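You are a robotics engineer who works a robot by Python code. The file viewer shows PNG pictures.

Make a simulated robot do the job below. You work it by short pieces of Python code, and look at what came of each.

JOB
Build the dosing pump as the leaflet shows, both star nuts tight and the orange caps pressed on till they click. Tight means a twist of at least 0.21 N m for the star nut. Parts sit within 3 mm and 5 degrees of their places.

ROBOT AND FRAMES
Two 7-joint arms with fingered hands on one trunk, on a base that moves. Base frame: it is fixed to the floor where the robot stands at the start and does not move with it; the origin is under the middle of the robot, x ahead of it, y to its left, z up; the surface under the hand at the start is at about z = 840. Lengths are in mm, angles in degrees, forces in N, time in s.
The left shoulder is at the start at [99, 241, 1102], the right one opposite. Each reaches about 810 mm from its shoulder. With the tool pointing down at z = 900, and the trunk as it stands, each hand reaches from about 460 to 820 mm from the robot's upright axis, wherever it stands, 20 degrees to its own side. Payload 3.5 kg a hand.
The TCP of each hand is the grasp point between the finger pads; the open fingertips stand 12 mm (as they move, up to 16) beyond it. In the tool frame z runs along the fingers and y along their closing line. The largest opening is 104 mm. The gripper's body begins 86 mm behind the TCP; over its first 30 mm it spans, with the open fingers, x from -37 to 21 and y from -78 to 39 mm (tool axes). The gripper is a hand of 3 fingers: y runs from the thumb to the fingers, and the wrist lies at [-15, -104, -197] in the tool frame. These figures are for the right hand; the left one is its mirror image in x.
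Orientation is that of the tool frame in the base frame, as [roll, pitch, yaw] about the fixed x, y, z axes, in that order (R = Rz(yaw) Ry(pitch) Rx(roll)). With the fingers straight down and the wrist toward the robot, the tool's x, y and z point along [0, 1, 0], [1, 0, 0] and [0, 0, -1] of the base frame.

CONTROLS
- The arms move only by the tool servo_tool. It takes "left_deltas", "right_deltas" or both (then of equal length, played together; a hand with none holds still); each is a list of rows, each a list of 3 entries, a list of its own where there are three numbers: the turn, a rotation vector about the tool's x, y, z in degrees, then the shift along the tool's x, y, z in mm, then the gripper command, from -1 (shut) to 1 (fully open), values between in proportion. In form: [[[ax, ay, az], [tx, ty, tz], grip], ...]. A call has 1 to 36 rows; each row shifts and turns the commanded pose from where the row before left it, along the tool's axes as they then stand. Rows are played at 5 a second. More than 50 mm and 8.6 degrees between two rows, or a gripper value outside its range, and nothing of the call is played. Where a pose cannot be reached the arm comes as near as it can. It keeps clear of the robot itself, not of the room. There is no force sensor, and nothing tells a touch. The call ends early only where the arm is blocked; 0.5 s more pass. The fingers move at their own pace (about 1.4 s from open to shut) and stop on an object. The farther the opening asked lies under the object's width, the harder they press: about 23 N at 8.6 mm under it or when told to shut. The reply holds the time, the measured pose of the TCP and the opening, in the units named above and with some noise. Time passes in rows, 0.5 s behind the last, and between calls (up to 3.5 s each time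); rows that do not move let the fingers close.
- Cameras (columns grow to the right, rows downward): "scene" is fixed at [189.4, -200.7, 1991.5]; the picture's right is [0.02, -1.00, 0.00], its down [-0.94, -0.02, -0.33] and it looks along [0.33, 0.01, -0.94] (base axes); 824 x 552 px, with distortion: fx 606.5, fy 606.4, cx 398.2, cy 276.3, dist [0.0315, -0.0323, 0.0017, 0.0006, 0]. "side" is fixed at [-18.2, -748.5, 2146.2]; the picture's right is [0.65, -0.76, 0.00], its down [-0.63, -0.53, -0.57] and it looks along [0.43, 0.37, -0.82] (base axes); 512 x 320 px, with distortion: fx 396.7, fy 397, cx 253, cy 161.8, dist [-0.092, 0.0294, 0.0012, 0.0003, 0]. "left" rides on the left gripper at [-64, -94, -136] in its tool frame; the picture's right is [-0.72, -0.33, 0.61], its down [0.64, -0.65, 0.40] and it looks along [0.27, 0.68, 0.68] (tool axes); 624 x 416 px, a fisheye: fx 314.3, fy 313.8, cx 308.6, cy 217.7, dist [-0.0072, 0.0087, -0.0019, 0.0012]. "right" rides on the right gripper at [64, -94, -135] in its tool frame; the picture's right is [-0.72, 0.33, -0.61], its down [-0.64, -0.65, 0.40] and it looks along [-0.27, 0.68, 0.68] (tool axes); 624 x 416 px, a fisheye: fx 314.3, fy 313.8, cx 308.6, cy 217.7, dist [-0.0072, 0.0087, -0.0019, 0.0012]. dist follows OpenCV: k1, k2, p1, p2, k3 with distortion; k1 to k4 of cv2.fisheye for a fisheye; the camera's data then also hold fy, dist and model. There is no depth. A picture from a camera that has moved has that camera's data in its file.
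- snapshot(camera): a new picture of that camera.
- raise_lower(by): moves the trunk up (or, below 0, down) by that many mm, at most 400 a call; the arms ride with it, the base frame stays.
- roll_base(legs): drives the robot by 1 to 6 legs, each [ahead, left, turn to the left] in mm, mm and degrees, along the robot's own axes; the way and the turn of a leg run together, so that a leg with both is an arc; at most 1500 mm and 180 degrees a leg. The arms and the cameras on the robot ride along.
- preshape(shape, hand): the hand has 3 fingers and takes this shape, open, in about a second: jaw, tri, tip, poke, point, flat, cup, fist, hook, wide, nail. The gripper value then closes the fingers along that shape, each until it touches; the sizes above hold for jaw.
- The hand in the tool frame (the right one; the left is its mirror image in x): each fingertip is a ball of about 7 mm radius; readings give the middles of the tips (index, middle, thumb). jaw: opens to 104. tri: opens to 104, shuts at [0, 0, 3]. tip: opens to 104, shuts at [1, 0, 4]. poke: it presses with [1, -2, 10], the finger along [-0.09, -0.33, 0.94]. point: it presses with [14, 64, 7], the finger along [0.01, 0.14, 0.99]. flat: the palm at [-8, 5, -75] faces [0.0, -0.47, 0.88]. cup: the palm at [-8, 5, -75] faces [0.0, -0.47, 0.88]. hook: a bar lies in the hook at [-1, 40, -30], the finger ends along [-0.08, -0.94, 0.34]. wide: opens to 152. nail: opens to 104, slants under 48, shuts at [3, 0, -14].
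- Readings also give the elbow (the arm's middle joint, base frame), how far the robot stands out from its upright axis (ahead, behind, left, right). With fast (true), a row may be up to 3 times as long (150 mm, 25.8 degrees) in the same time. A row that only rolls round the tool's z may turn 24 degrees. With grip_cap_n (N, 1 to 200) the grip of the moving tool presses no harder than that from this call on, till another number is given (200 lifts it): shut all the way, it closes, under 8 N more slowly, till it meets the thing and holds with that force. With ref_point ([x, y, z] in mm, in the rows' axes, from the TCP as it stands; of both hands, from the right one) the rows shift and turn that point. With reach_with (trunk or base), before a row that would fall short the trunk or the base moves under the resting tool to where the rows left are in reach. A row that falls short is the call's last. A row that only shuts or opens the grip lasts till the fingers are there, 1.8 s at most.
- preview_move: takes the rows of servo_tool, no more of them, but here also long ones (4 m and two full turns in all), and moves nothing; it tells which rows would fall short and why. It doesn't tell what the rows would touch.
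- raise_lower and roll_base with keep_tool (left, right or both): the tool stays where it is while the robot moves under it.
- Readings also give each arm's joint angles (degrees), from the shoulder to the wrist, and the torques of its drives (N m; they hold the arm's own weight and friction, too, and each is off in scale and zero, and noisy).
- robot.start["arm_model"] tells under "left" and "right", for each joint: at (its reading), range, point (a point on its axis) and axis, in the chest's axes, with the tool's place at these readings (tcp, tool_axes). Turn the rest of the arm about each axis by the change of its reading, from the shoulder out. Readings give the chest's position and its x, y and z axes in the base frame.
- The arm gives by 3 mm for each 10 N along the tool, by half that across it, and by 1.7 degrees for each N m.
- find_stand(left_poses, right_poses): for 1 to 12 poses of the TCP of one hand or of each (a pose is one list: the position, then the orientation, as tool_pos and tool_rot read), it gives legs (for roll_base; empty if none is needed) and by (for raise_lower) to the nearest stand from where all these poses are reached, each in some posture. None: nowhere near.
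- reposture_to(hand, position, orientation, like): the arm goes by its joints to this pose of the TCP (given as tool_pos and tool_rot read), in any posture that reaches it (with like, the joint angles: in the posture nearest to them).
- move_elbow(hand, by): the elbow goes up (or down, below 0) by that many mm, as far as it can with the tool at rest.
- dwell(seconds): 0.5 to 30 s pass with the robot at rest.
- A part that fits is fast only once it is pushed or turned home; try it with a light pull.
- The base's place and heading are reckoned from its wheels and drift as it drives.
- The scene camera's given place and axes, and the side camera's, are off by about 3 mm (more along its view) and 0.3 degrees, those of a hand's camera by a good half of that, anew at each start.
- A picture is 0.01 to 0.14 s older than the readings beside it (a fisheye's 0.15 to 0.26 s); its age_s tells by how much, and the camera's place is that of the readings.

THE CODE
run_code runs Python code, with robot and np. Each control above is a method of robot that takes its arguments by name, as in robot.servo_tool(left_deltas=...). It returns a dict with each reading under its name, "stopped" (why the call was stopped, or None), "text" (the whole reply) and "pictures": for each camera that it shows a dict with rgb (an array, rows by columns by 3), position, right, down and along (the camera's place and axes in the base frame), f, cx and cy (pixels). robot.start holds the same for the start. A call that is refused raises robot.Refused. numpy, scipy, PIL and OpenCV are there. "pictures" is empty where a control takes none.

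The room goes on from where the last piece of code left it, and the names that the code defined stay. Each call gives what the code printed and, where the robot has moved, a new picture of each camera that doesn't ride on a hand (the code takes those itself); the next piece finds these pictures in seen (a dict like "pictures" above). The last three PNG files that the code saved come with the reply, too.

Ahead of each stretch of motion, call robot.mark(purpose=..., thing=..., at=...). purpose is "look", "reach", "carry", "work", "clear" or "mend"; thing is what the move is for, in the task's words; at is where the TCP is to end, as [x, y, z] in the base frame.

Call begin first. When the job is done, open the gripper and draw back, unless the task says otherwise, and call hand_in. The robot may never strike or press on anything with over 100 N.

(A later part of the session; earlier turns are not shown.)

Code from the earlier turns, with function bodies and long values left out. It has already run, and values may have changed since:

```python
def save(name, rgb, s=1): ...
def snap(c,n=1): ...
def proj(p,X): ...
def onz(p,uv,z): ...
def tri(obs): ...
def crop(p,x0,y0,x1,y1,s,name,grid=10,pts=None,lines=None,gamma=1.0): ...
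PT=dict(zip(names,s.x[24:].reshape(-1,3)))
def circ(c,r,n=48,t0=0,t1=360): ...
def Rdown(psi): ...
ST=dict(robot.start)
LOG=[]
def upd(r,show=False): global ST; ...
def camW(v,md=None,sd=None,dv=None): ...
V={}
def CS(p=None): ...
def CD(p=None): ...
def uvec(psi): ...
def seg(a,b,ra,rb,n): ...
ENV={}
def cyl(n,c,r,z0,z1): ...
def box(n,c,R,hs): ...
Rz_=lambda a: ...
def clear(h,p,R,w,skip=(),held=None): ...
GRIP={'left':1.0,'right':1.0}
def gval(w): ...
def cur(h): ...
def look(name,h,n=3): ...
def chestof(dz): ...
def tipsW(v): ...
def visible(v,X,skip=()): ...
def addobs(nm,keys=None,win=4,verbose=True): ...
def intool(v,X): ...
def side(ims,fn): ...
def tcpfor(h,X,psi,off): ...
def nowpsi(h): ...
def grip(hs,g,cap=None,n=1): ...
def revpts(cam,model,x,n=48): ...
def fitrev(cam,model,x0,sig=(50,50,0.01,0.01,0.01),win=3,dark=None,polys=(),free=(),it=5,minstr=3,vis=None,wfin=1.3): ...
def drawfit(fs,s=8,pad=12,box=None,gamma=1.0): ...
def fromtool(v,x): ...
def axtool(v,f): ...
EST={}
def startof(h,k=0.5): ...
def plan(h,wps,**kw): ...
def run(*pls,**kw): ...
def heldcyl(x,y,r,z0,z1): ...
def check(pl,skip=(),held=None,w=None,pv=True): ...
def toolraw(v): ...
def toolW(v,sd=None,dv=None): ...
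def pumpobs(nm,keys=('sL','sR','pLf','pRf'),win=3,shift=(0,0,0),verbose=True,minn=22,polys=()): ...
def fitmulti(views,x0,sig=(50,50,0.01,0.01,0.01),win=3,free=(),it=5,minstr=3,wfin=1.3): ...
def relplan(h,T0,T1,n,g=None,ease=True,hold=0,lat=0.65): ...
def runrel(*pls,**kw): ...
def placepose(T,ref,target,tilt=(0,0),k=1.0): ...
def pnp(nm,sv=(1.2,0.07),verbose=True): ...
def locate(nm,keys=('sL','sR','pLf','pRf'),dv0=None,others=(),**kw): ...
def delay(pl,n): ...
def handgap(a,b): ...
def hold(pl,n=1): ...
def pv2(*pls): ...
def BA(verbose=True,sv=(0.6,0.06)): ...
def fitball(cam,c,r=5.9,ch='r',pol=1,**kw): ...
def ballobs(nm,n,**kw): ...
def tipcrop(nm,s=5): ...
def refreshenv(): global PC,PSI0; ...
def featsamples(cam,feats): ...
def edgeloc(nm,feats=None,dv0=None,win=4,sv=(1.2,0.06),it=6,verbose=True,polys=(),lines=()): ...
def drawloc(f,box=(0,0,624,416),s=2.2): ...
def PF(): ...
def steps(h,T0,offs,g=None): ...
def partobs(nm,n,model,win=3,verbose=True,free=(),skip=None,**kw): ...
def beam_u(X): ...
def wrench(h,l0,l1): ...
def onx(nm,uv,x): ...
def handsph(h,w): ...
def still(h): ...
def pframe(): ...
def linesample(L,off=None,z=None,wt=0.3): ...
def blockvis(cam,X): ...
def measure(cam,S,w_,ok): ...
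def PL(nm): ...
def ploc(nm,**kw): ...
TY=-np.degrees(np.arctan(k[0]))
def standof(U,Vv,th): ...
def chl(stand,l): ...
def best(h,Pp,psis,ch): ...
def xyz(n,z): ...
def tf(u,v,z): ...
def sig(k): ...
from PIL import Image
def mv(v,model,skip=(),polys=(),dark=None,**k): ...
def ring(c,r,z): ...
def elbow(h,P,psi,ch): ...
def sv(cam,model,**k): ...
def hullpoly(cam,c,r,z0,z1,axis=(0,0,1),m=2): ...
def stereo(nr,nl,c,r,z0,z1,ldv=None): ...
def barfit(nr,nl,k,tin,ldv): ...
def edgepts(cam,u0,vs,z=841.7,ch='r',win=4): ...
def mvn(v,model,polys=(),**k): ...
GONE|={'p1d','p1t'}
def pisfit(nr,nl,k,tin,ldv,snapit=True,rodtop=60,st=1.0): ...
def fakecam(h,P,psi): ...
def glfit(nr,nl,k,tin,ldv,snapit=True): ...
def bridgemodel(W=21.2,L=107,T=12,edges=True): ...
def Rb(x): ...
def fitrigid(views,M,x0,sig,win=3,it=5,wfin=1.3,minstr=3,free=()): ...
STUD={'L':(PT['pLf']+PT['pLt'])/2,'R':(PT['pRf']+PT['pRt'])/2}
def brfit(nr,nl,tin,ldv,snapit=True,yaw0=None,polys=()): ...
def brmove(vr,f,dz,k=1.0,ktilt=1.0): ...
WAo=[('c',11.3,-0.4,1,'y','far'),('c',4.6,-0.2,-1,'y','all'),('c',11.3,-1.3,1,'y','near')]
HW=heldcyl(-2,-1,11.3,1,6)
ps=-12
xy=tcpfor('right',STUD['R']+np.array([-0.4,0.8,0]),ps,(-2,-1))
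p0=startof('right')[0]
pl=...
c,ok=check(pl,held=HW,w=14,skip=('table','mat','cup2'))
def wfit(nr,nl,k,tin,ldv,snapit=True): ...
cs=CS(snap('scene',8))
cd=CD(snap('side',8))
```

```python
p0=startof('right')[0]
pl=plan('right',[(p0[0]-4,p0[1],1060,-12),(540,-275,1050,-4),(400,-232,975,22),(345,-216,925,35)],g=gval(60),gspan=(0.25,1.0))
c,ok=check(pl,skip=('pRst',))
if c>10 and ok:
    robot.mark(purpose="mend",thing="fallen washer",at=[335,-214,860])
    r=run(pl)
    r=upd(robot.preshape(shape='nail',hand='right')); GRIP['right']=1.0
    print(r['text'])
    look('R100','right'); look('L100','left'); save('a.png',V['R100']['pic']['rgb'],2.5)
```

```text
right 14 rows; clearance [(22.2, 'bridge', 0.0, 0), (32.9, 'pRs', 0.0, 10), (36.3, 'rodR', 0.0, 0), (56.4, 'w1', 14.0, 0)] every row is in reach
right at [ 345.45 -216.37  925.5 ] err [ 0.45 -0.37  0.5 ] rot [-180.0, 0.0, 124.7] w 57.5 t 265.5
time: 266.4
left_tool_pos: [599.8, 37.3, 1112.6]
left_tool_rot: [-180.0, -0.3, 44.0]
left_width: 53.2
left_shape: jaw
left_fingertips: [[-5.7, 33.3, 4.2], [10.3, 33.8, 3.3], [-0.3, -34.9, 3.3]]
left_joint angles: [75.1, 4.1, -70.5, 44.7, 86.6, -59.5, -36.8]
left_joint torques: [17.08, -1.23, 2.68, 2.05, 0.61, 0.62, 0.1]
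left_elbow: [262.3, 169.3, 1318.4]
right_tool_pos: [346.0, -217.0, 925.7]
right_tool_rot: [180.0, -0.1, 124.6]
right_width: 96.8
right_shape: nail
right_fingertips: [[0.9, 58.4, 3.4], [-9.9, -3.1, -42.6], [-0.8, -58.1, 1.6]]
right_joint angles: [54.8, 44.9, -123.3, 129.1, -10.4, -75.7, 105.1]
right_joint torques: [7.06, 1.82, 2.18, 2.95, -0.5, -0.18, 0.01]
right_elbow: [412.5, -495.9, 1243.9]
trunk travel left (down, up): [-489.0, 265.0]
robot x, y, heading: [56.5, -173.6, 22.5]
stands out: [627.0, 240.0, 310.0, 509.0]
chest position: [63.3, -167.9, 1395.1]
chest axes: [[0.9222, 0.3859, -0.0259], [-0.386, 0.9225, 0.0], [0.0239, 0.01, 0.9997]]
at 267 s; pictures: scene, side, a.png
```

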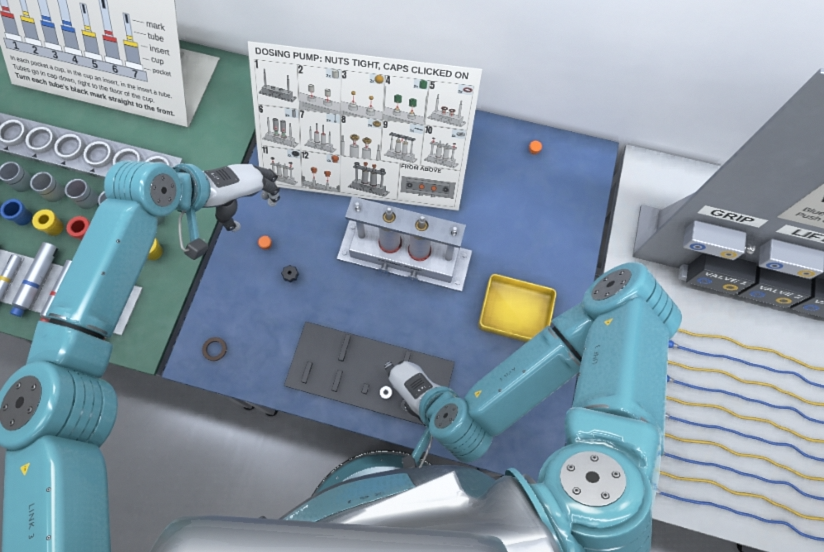

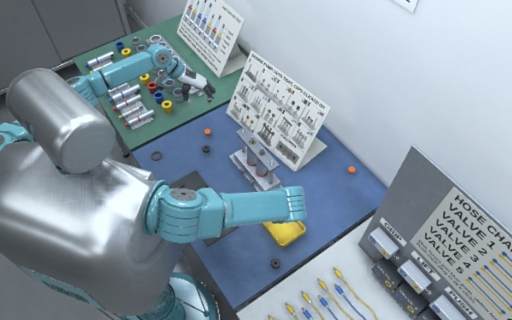

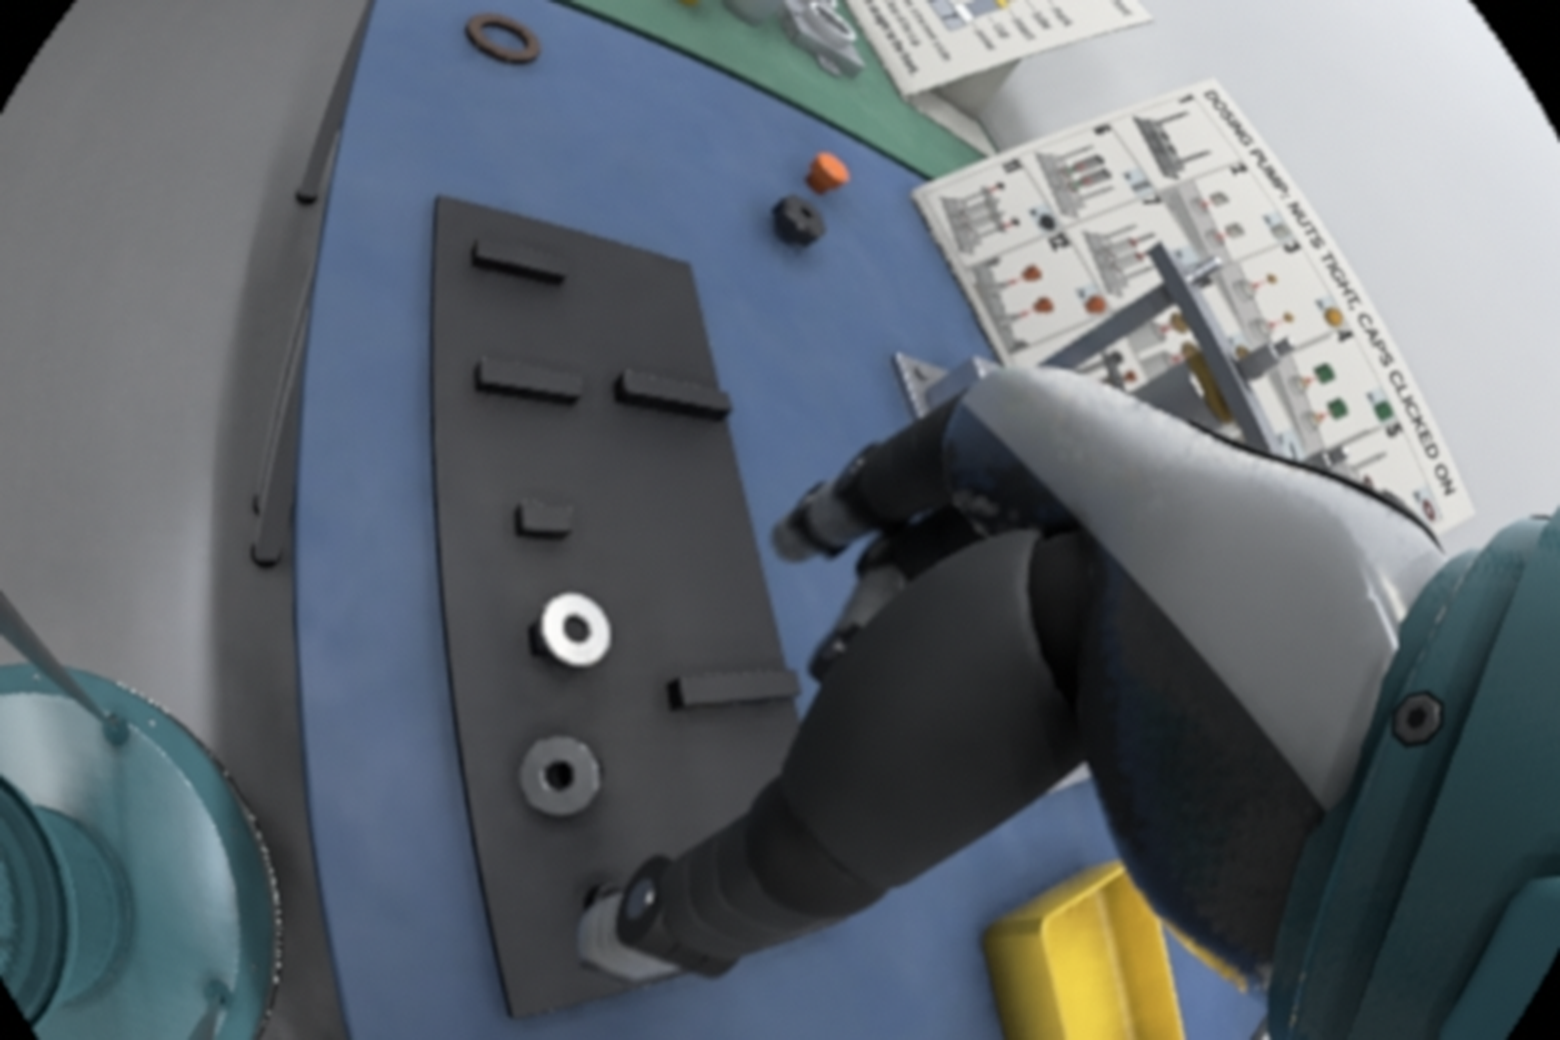

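```python
v=V['R100']; c=camW(v)
# localise on the standing washer and the pump
f=fitmulti([mvn(v,WAo)],np.r_[PT['w1'],0,0],sig=(3,3,.2,.01,.01),win=4,free=(((0,2),'r'),)); print('w1',f['x'][:3]-PT['w1'],f['ex'])
v['dv']=np.r_[-(f['x'][:3]-PT['w1']),0,0,0]; c=camW(v)
for uv in [(175,79),(205,406),(276,105)]: print('mat',onz(c,uv,845).ravel())
for uv in [(283.5,385),(438.5,428.5),(454,361),(305,321)]: X=onz(cs,uv,845).ravel(); print('mat s',X,X@uvec(TY),X@uvec(TY+90))
print('w2 uv',PT['w2']@uvec(TY),PT['w2']@uvec(TY+90),'w1',PT['w1']@uvec(TY),PT['w1']@uvec(TY+90))
X0=tri([(c,(224,310.3)),(cs,(406.2,404.7))]); print(X0)
M=[('c',11.3,-0.5,1,'y','all'),('c',4.6,-0.3,-1,'y','all')]; Ms=[('c',11.3,-0.5,0,'y','all'),('c',4.6,-0.3,-1,'y','all')]
for t0 in ((0,-30),(-15,-30),(15,-30)):
    f=fitmulti([mvn(v,M),sv(cs,Ms,minstr=1.5)],np.r_[X0[0],*t0],sig=(3,3,2,20,20),win=2); print(f['x'],f['axis'],f['sd'],f['rms'],f['n'])
side([drawfit(p,s=14,pad=14,gamma=0.6) for p in f['per']],'a.png')
```

```text
w1 [-0.07 -0.51 -0.04] [-0.08]
mat [367.84  13.81 845.  ]
mat [ 294.63 -273.5   845.  ]
mat [493.62 -15.24 845.  ]
mat s [368.82  16.05 845.  ] 353.1952576697213 107.42476229387539
mat s [ 294.46 -275.13  845.  ] 353.71591245666366 -193.09591667265215
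mat s [ 420.06 -305.36  845.  ] 482.887441791245 -191.0905738251461
mat s [493.58 -15.66 845.  ] 481.917192952937 107.79803776896877
w2 uv 385.77774195325895 -123.69391178811013 w1 390.3427239071623 -81.63049609512893
(array([ 335.03, -215.96,  855.3 ]), array([-0.08, -0.16,  0.47, -0.02]))
[ 334.96 -215.81  855.08    9.61  -23.42] [-0.4  -0.16  0.9 ] [0.21 0.07 0.46 2.41 2.56] 0.35 [48, 48, 38, 48]
[ 334.55 -215.37  855.68  -11.51  -29.48] [-0.49  0.19  0.85] [0.16 0.07 0.38 2.16 1.86] 0.35 [48, 48, 44, 48]
[ 334.96 -215.82  855.08    9.6   -23.59] [-0.4  -0.16  0.9 ] [0.2  0.07 0.45 2.38 2.57] 0.35 [48, 48, 38, 48]
at 267 s; pictures: a.png
```

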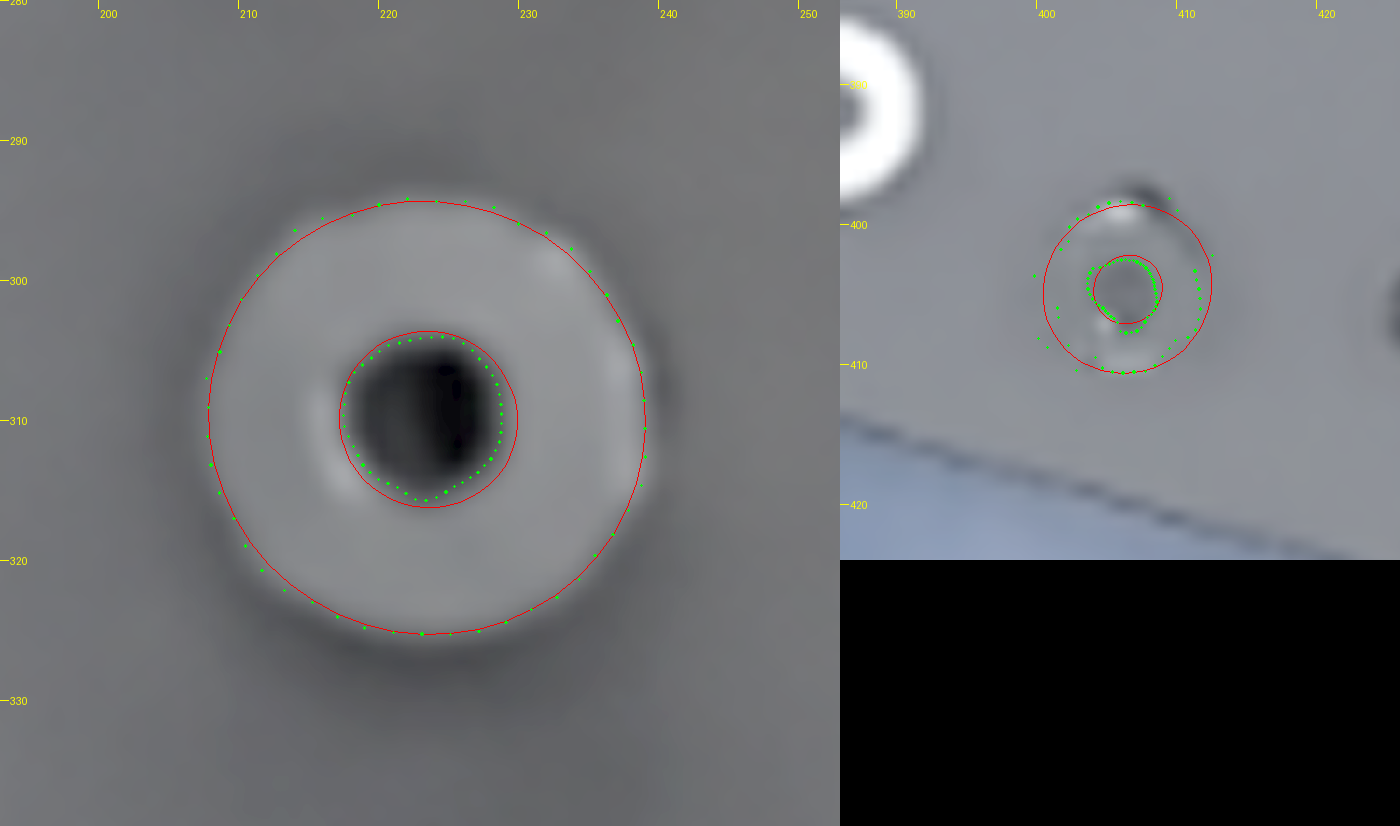

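```python
ps=78
pl=plan('right',[(334,-216,890,ps)],g=gval(36),gspan=(0,0.7))
c,ok=check(pl)
if c>8 and ok:
    r=run(hold(pl,3)); print(ST['right_fingertips'],ST['right_joint angles'])
    look('R101','right'); v=V['R101']
    side([tipcrop('R101',8),Image.fromarray(v['pic']['rgb']).resize((1248,832))],'a.png')
```

```text
right 9 rows; clearance [(21.9, 'w1', 9.0, 10), (26.9, 'w1rib', 9.0, 10), (28.3, 'cup', 9.0, 20), (31.8, 'cup2', 7.0, 10)] every row is in reach
right at [ 334.24 -215.58  889.3 ] err [ 0.24  0.42 -0.7 ] rot [179.8, 0.1, 168.2] w 34.7 t 269.5
[[2.1, 24.0, -13.5], [-9.2, -3.5, -48.4], [1.6, -24.7, -15.2]] [58.5, 50.3, -125.9, 118.0, -12.7, -33.3, 72.8]
at 270 s; pictures: scene, side, a.png
```

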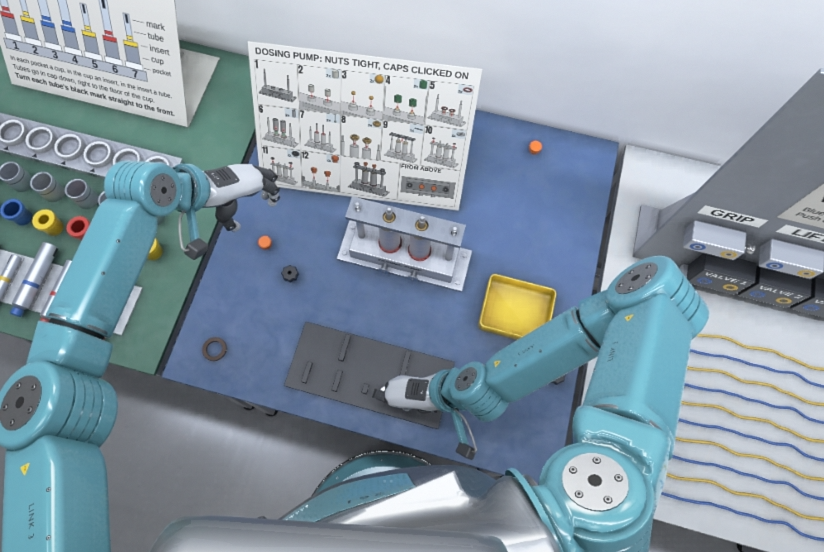

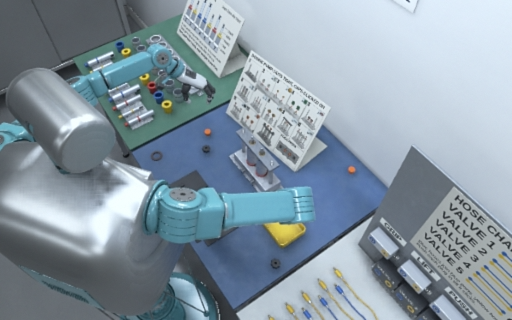

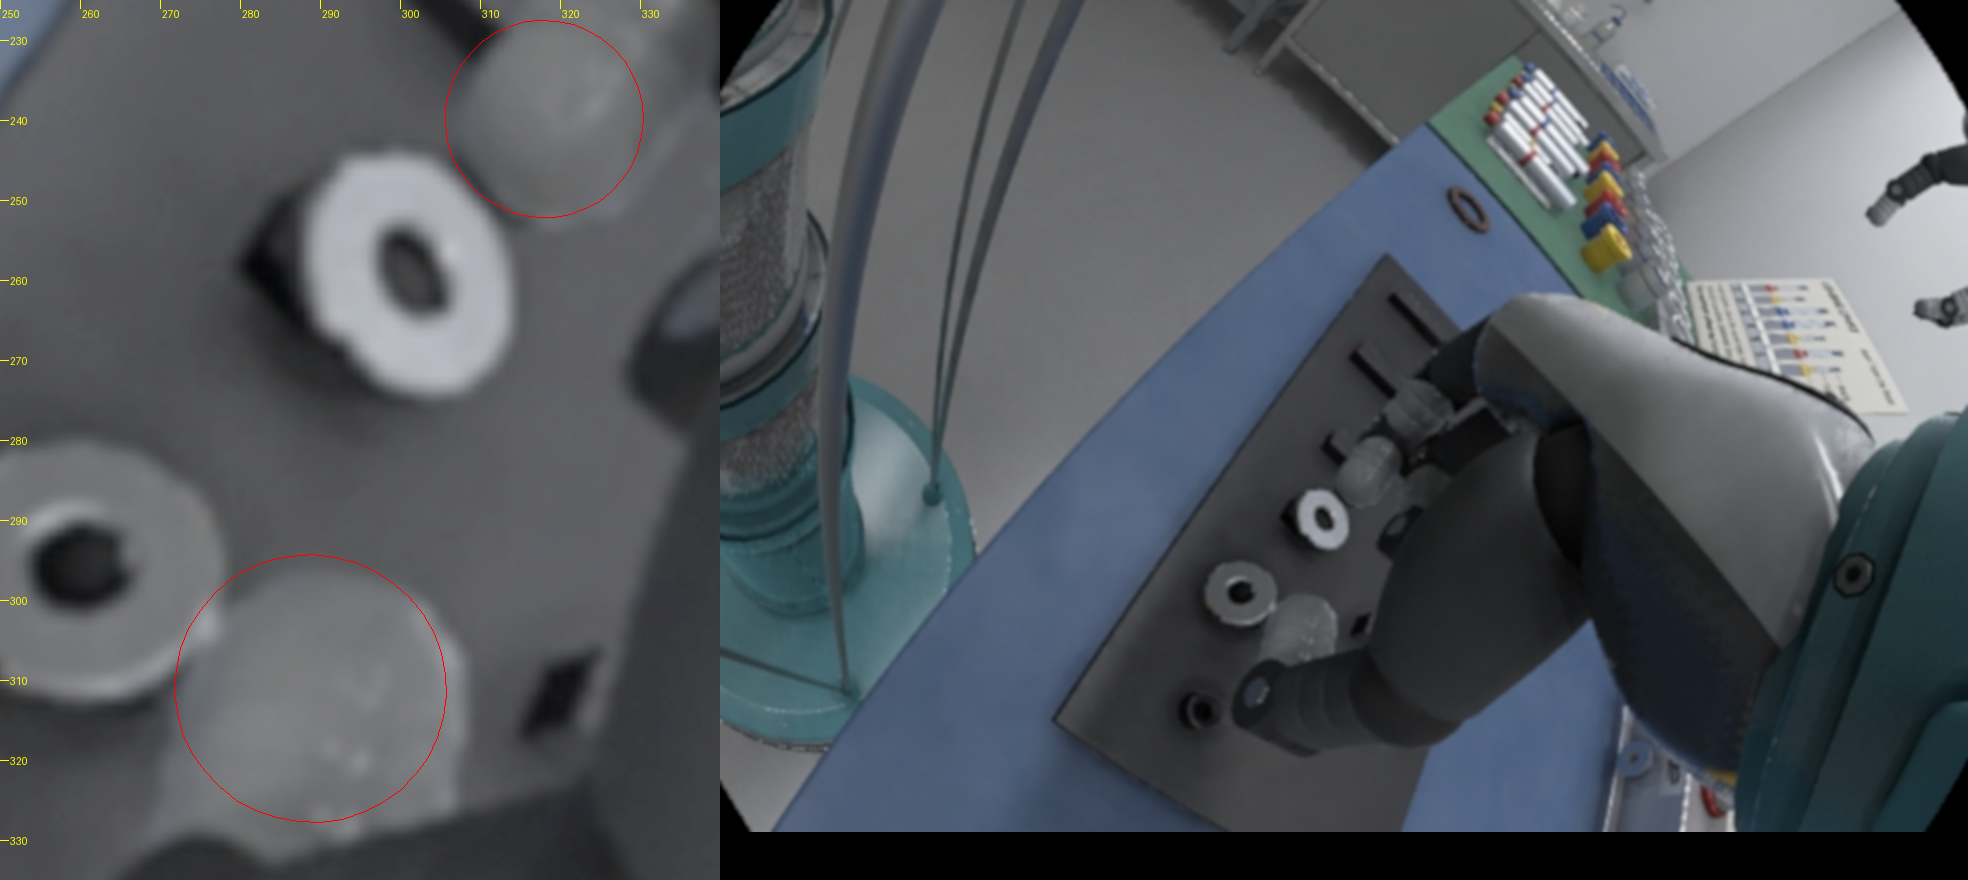

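```python
v=V['R101']
print('thumb IP',onx('R101',(267.5,345),9),'tri ref',onx('R97',(274.5,321.5),9),V['R97']['tips'][2])
f=fitmulti([mvn(v,WAo)],np.r_[PT['w1'],0,0],sig=(3,3,.2,.01,.01),win=4); print('w1',f['x'][:3]-PT['w1'],f['rms'])
v['dv']=np.r_[-(f['x'][:3]-PT['w1']),0,0,0]
M=[('c',11.3,-0.8,1,'y','all'),('c',4.4,-0.8,-1,'y','all')]
f=fitmulti([mvn(V['R100'],M),mvn(v,M,polys=[[(270,300),(290,290),(300,320),(272,320)]]),sv(cs,M[1:],minstr=1.5)],np.r_[335,-215.8,855.2,0,-35],sig=(3,3,2,20,20),win=2); print(f['x'],f['axis'],f['sd'],f['rms'],f['n'])
W2=f['x'].copy(); W2ax=f['axis'].copy()
side([drawfit(p,s=12,pad=14,gamma=0.6) for p in f['per'][:2]]+[crop(v['pic'],240,200,370,380,4,None,gamma=0.5)],'a.png')
```

```text
thumb IP [  9.  -48.9 -25.1] tri ref [  9.  -36.6 -21.6] [  0.4 -25.8   3.8]
w1 [ 0.47 -0.45 -0.07] 0.15
[ 334.79 -215.6   855.05   -1.94  -28.85] [-0.48  0.03  0.88] [0.11 0.05 0.18 1.05 1.94] 0.3 [48, 48, 40, 44, 48]
at 270 s; pictures: a.png
```

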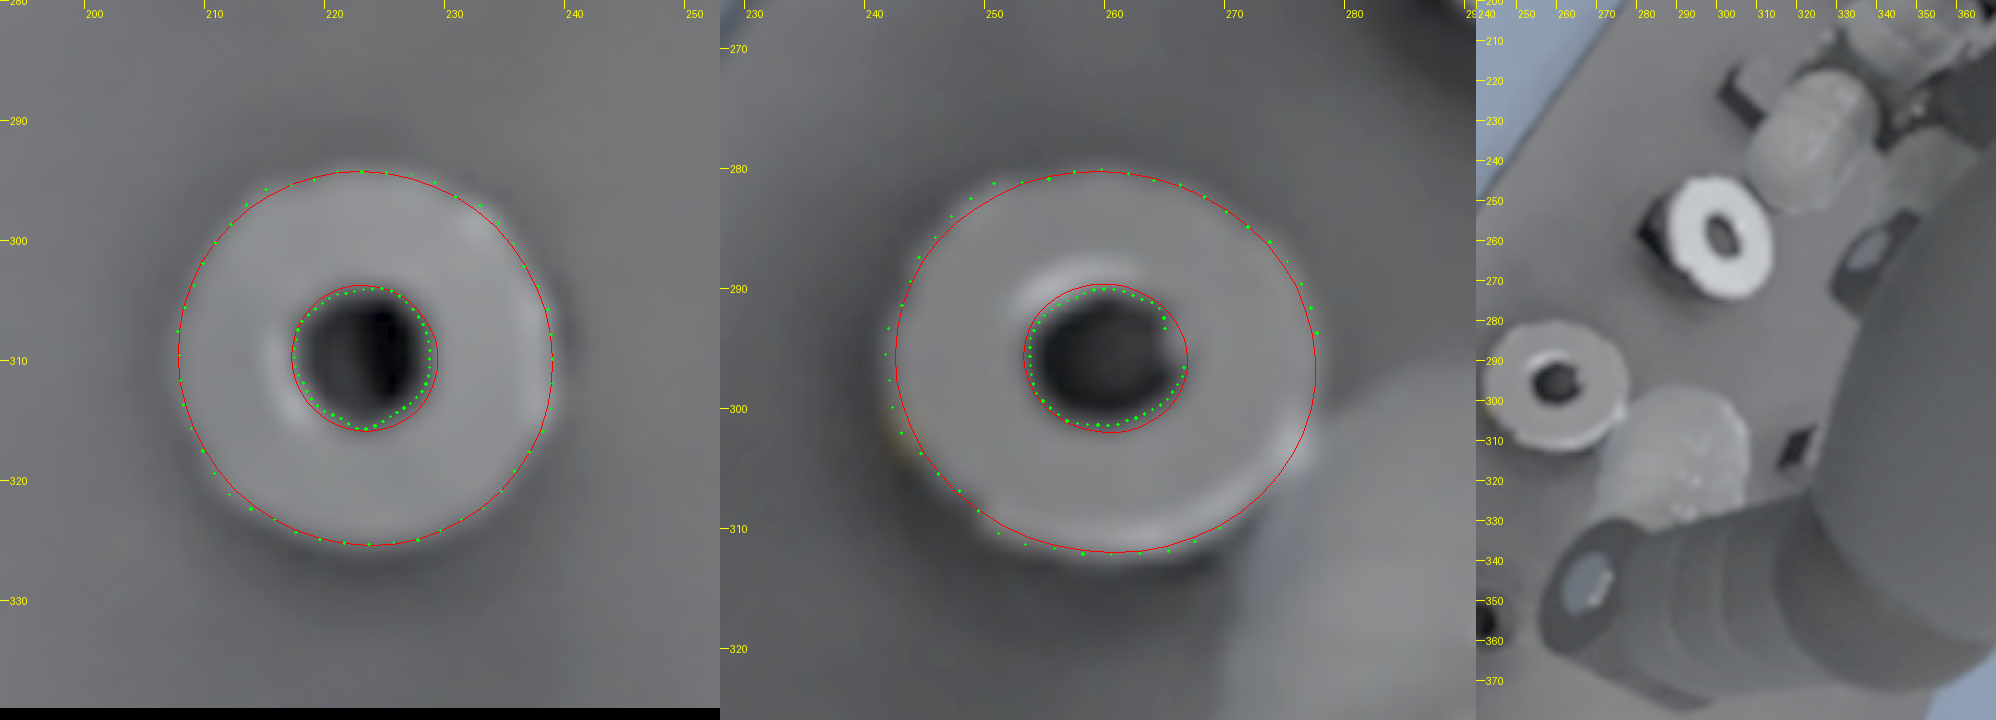

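```python
c1=camW(V['R101']); c0=camW(V['R100']); c2=camW(V['R82']); c3=camW(V['R97'])
side([crop(c1,155,345,185,375,12,None,grid=5,gamma=0.6),crop(c0,190,390,220,415,12,None,grid=5,gamma=0.6),crop(c2,104,68,134,93,12,None,grid=5,gamma=0.6),crop(c3,332,368,362,393,12,None,grid=5,gamma=0.6),crop(cs,428,418,448,438,18,None,grid=5)],'a.png')
side([crop(c1,222,338,257,373,12,None,grid=5,gamma=0.5),crop(c2,158,58,193,93,12,None,grid=5,gamma=0.5),crop(c2,180,25,235,65,10,None,grid=5,gamma=0.5),crop(c1,275,240,320,280,10,None,grid=5,gamma=0.5)],'b.png')
```

```text
at 270 s; pictures: a.png, b.png
```

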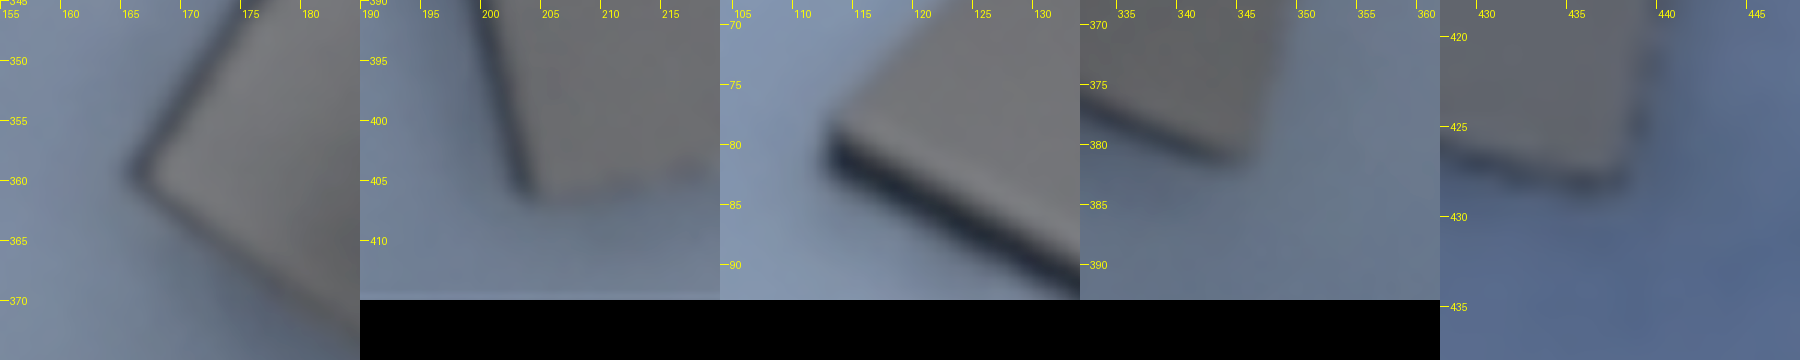

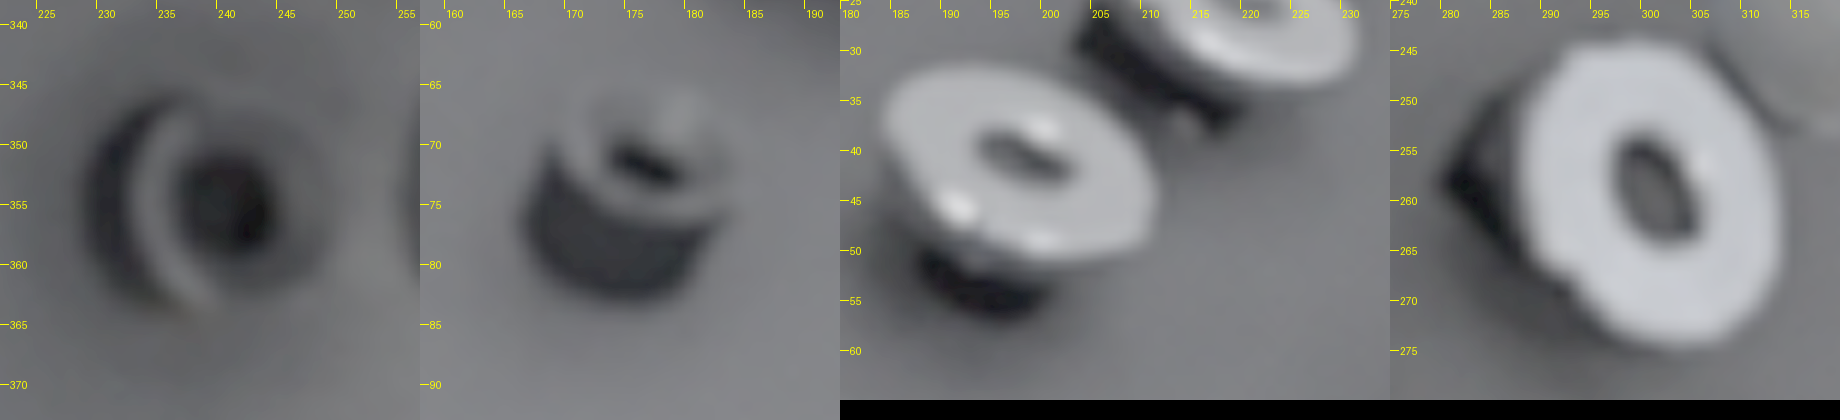

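```python
print(tri([(c1,(167.3,359.2)),(c0,(204.8,405.8)),(c2,(113,78.2)),(c3,(346,381)),(cs,(438,427.8))]))
print(tri([(c1,(241.3,354.8)),(c2,(176.5,70.3)),(cs,(427.8,406))]))
CUP=[('c',5.6,0,0,'y','near'),('c',5.6,-7,-1,'y','near')]
f=fitmulti([mvn(V['R101'],CUP),mvn(V['R82'],CUP)],np.r_[333.8,-255.5,851.5,0,0],sig=(2,2,2,.01,.01),win=2,free=(((0,1),'r'),(1,'z'))); print(f['x'],f['ex'],f['rms'],f['n'])
f=fitmulti([mvn(V['R82'],[('c',5.6,0,-1,'y',(-45,45))])],np.r_[PT['w2'][:2],845,0,0],sig=(.3,.3,3,.01,.01),win=3); print(f['x'],f['rms'],f['n'])
```

```text
(array([ 294.4 , -273.92,  845.18]), array([-0.09, -0.22,  0.28,  0.88, -0.9 , -0.53, -0.58, -1.61, -0.15,  0.71]))
(array([ 334.21, -256.07,  853.3 ]), array([ 0.53, -0.23, -0.66,  0.11,  0.56, -0.31]))
[ 334.68 -256.23  853.71   -0.     -0.  ] [0.56 0.17] 0.14 [18, 23, 17, 22]
[ 343.14 -215.94  845.2     0.      0.  ] 0.46 [11]
at 270 s; pictures: none, as the robot has not moved
```

```python
_handsph0=handsph
def handsph(h,w):
    if ST[h+'_shape']!='nail': return _handsph0(h,w)
    S=[]; a=(2,w/2+6.5,-13.5); b=(2,w/2+6.5+17,-21); c=(4,w/2+6.5+27,-45); d=(8,24,-80)
    S+=[seg(a,b,7.2,8,4),seg(b,c,8,9.5,3),seg(c,d,9.5,12,4),seg((2,w/2+5,-7.5),(2,w/2+12,-10),3,3,2)]
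    S+=[seg((-9,-3.5,-48),(-12,35,-48),8,10,4),seg((-12,35,-48),(-16,26,-83),10,12,3)]
    t=(1.6,-w/2-7.3,-15.2); ip=(1,-w/2-31.5,-25.1); mc=(0,-45,-60)
    S+=[seg(t,ip,8,9.5,5),seg(ip,mc,10,13,3),seg(mc,(-3,-40,-100),14,24,4),seg((1.6,-w/2-5.5,-8),(1.6,-w/2-14,-11),3,3,2)]
    S+=[seg((-8,12,-105),(-12,-50,-135),28,32,4),seg((-15,-70,-152),(-15,-104,-197),47,52,3),seg((68,-103,-144),(68,-103,-144),25,25,1),seg((60,-100,-155),(10,-85,-170),12,12,4)]
    S=np.vstack(S)
    if h=='left': S[:,0]*=-1
    return S
cyl('cup',(334.6,-256.2),6.1,845,853.7); cyl('cup2',(343,-215.9),6.1,845,853.9); box('mat',tf(417.7,-42,843),Rz_(TY),(64.3,150,2.5)); cyl('w1',PT['w1'],11.3,854,858)
Wc=W2[:3]-1.8*W2ax; ps=106; T0=toolW(V['R101'])
xy=tcpfor('right',Wc,ps,(2,-0.3)); zt=856.6-14.35
pl=plan('right',[(xy[0],xy[1],868,ps),(xy[0],xy[1],zt,ps)],start=T0,slow=(16,8),g=gval(33))
c,ok=check(pl,skip=('table',))
print(Wc,clear('right',np.r_[xy,zt],Rdown(ps),33,('table',))[:4])
```

```text
right 10 rows; clearance [(1.2, 'mat', 10.0, 11), (2.5, 'cup', 10.0, 22), (8.5, 'cup2', 10.0, 20), (20.4, 'w1', 7.3, 0)] every row is in reach
[ 335.66 -215.66  853.48] [(1.2, 'mat', 11), (2.5, 'cup', 22), (8.5, 'cup2', 20), (13.3, 'w1', 2)]
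at 270 s; pictures: scene, side
```

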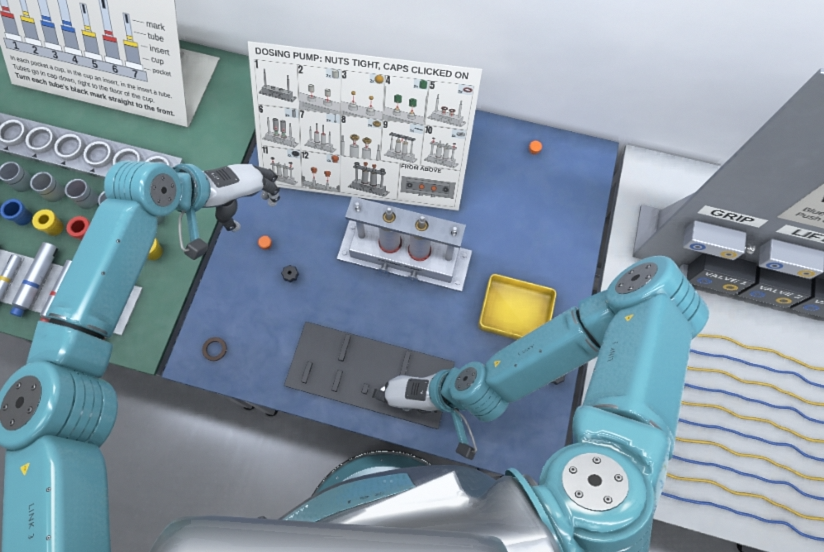

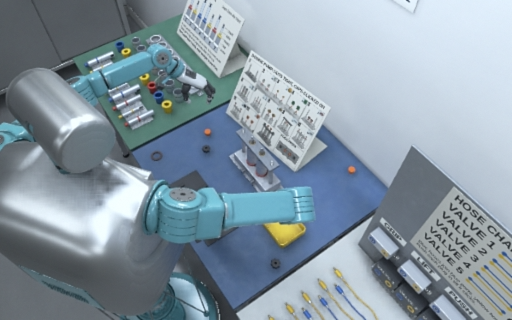

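```python
pl=plan('right',[(xy[0],xy[1],868,ps),(xy[0],xy[1],zt+2.0,ps)],start=T0,slow=(16,8),g=gval(33)); l0=len(LOG)-1
r=runrel(hold(pl,3)); print(ST['right_fingertips'],ST['right_joint angles'])
look('R102','right'); v=V['R102']
M=[('c',11.3,-0.8,1,'y','all'),('c',4.4,-0.8,-1,'y','all')]
f1=fitmulti([mv(v,WAo,('w1','w1rib','mat'))],np.r_[PT['w1'],0,0],sig=(3,3,2,.01,.01),win=5); print('w1',f1['x'][:3]-PT['w1'],f1['rms'],f1['n'])
f=fitmulti([mv(v,M,('cup2','mat'))],W2,sig=(3,3,2,1,1),win=5); print(f['x']-W2,f['rms'],f['n'],intool(v,f['x'][:3]-1.8*W2ax))
side([drawfit([f['per'][0],f1['per'][0]],s=6,box=(240,200,400,360),gamma=0.6),tipcrop('R102',8)],'a.png')
```

```text
right at [ 335.84 -214.28  844.2 ] moved [  1.6   1.3 -45.1] asked [  3.28   0.75 -46.49] rot [-180.0, 0.0, -164.4] w 33.4 t 272.0
[[2.9, 24.3, -13.4], [-8.7, -3.8, -47.2], [1.6, -24.7, -15.2]] [63.8, 40.7, -133.7, 100.8, -10.4, -7.6, 58.7]
w1 [ 2.47 -4.18 -1.51] 0.17 [0, 0, 7]
[-0.86 -0.8   1.62 -0.88 -2.26] 0.3 [46, 43] [  1.88  -1.65 -10.45]
at 272 s; pictures: scene, side, a.png
```

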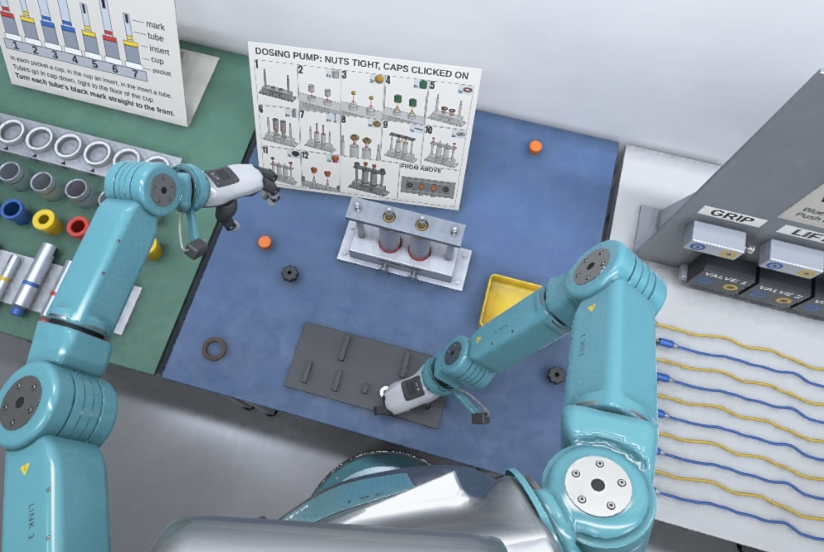

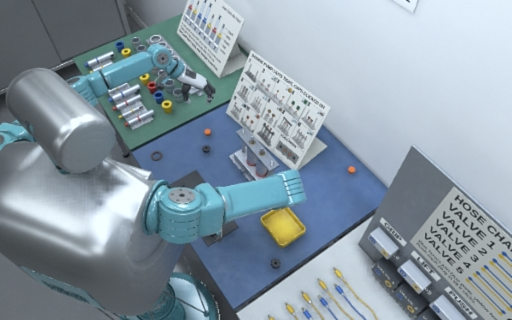

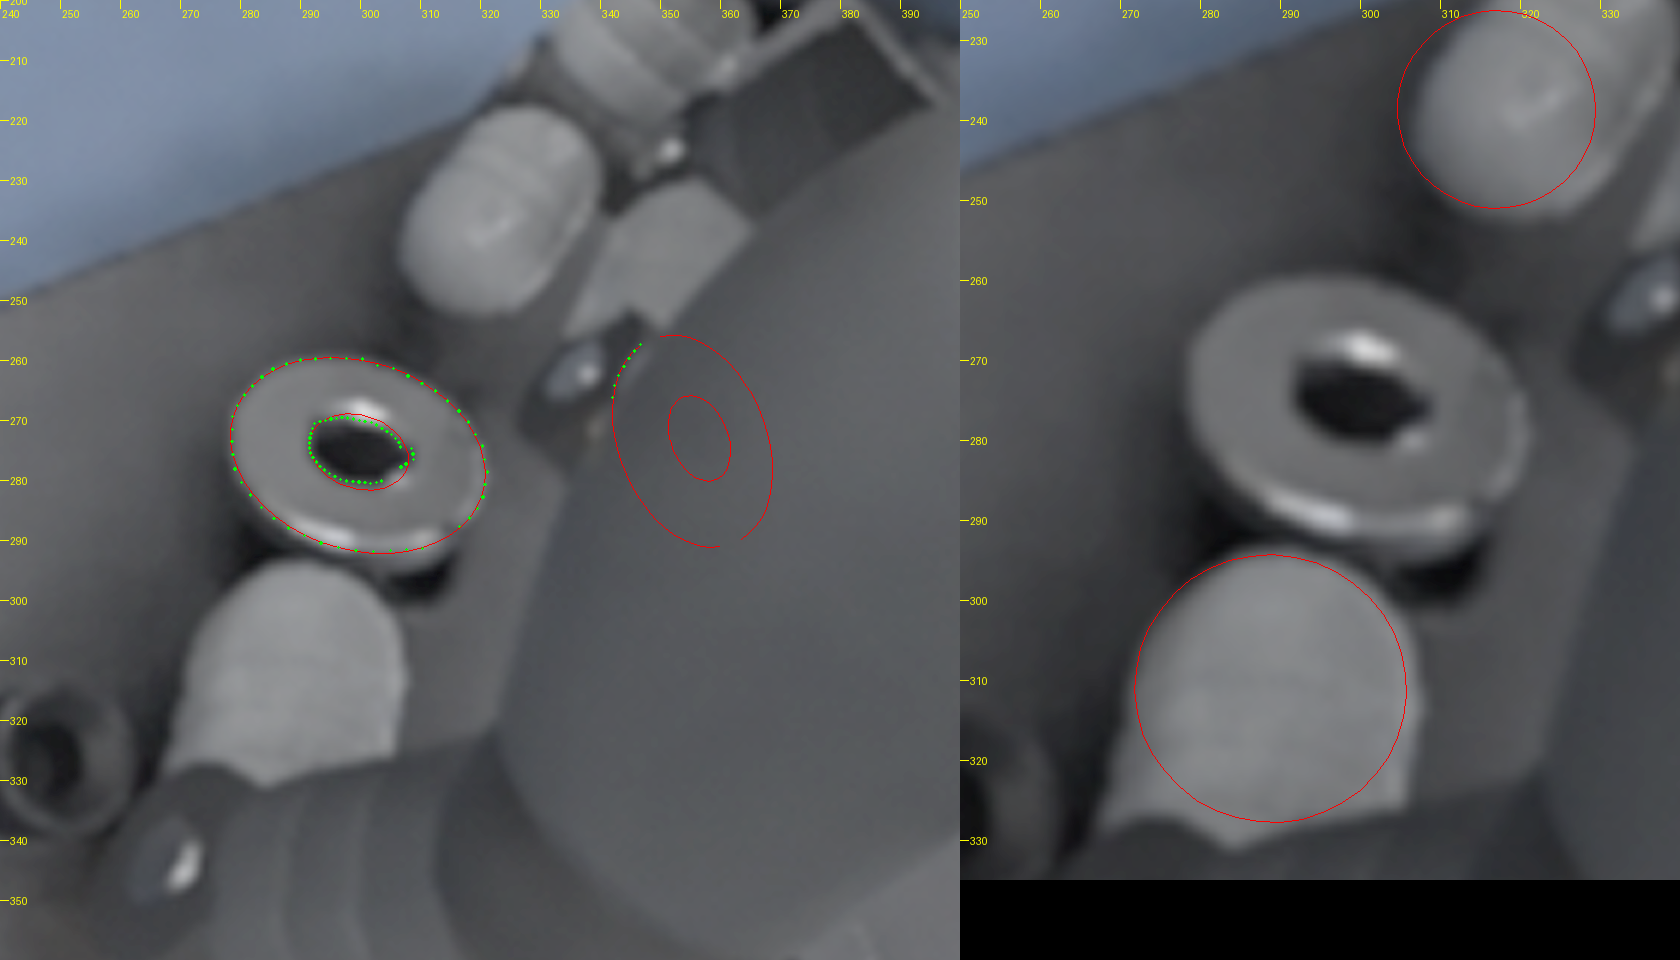

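```python
l0=len(LOG)-1
r=upd(robot.servo_tool(right_deltas=[[[0,0,0],[0,0,1.2],gval(31)],[[0,0,0],[0,0,1.0],gval(28)]]+[[[0,0,0],[0,0,0],-1]]*3,grip_cap_n=2.5)); GRIP['right']=-1.0; EST.pop('right',None)
print(ST['right_width'],ST['right_fingertips'],cur('right')[0],wrench('right',LOG[l0],LOG[-1])[0],ST['time'])
look('R103','right'); v=V['R103']
side([crop(v['pic'],240,200,400,360,6,None,gamma=0.6),tipcrop('R103',8)],'a.png')
```

```text
16.5 [[3.1, 14.2, -13.1], [-9.3, -4.8, -52.1], [3.1, -16.9, -14.6]] [ 336.24 -215.28  842.8 ] [0.09 0.77 0.42] 274.2
at 274 s; pictures: scene, side, a.png
```

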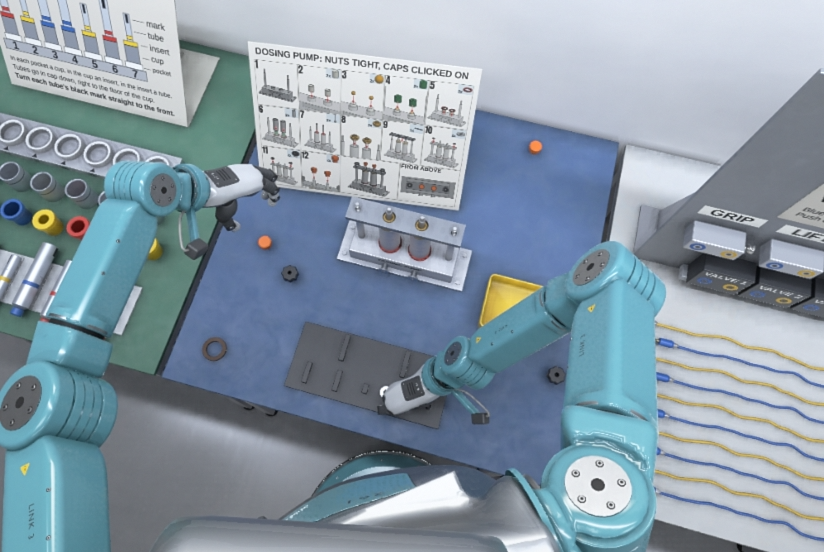

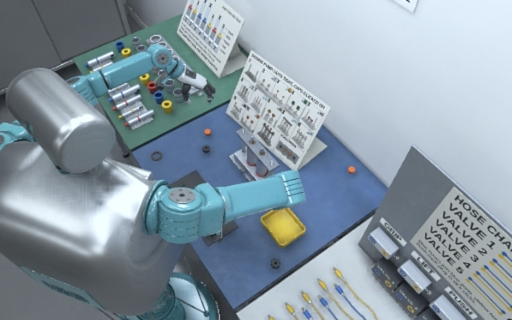

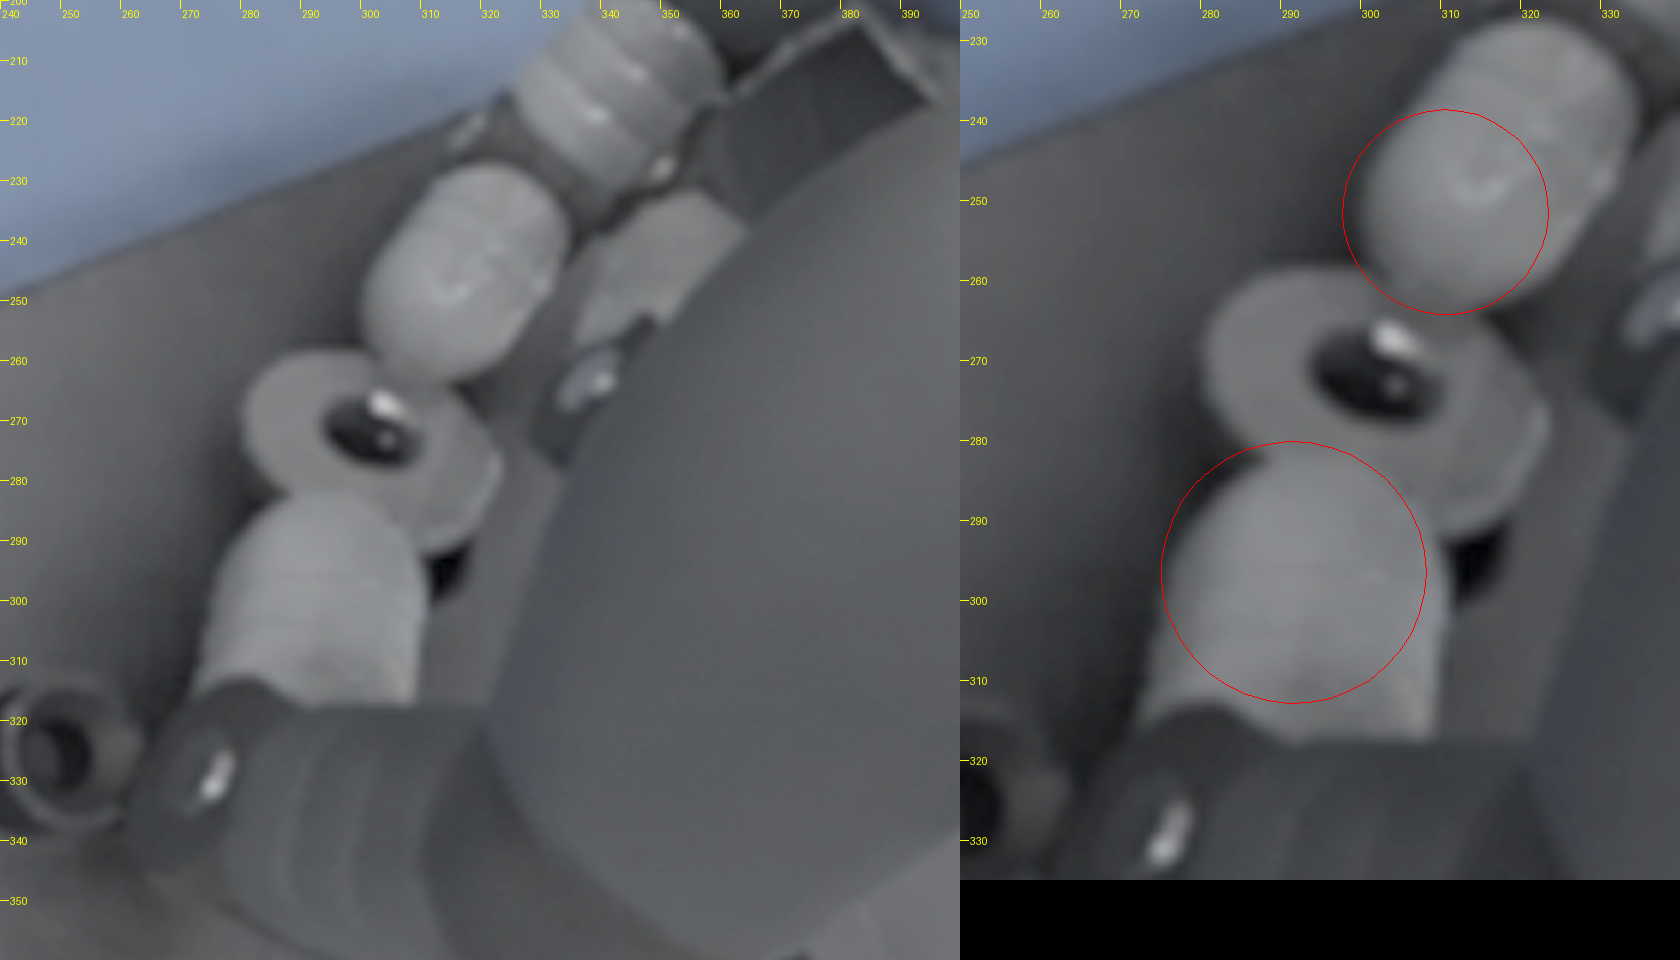

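```python
T0=cur('right'); U=uvec(TY); l0=len(LOG)-1
po=[(T0[0]-U*d+[0,0,dz],Rz_(a)@T0[1]) for d,dz,a in ((1.5,0.3,0),(4.5,0.5,0),(8,0.5,-4),(11,0.5,-11),(13,0.5,-18),(13.8,0.5,-24),(13.8,0.5,-28),(13.8,0.5,-28),(13.8,0.5,-28))]
pl=dict(h='right',start=T0,poses=po,gs=np.full(len(po),-1.0))
c,ok=check(pl,skip=('table','mat'),w=16)
if ok and c>0:
    r=runrel(pl); print(ST['right_fingertips'])
    look('R104','right'); v=V['R104']
    side([crop(v['pic'],200,200,400,400,5,None,gamma=0.6)],'a.png')
```

```text
right 9 rows; clearance [(1.9, 'cup2', 0.0, 20), (3.6, 'cup', 2.7, 23), (12.1, 'w1', 7.0, 3), (12.9, 'w1rib', 7.0, 3)] every row is in reach
right at [ 323.74 -211.29  842.7 ] moved [-12.5    3.99  -0.1 ] asked [-13.36   3.44   0.5 ] rot [-179.8, -0.2, 167.6] w 17.3 t 276.1
[[3.1, 14.2, -13.1], [-9.3, -4.8, -52.1], [3.1, -16.9, -14.6]]
at 276 s; pictures: scene, side, a.png
```

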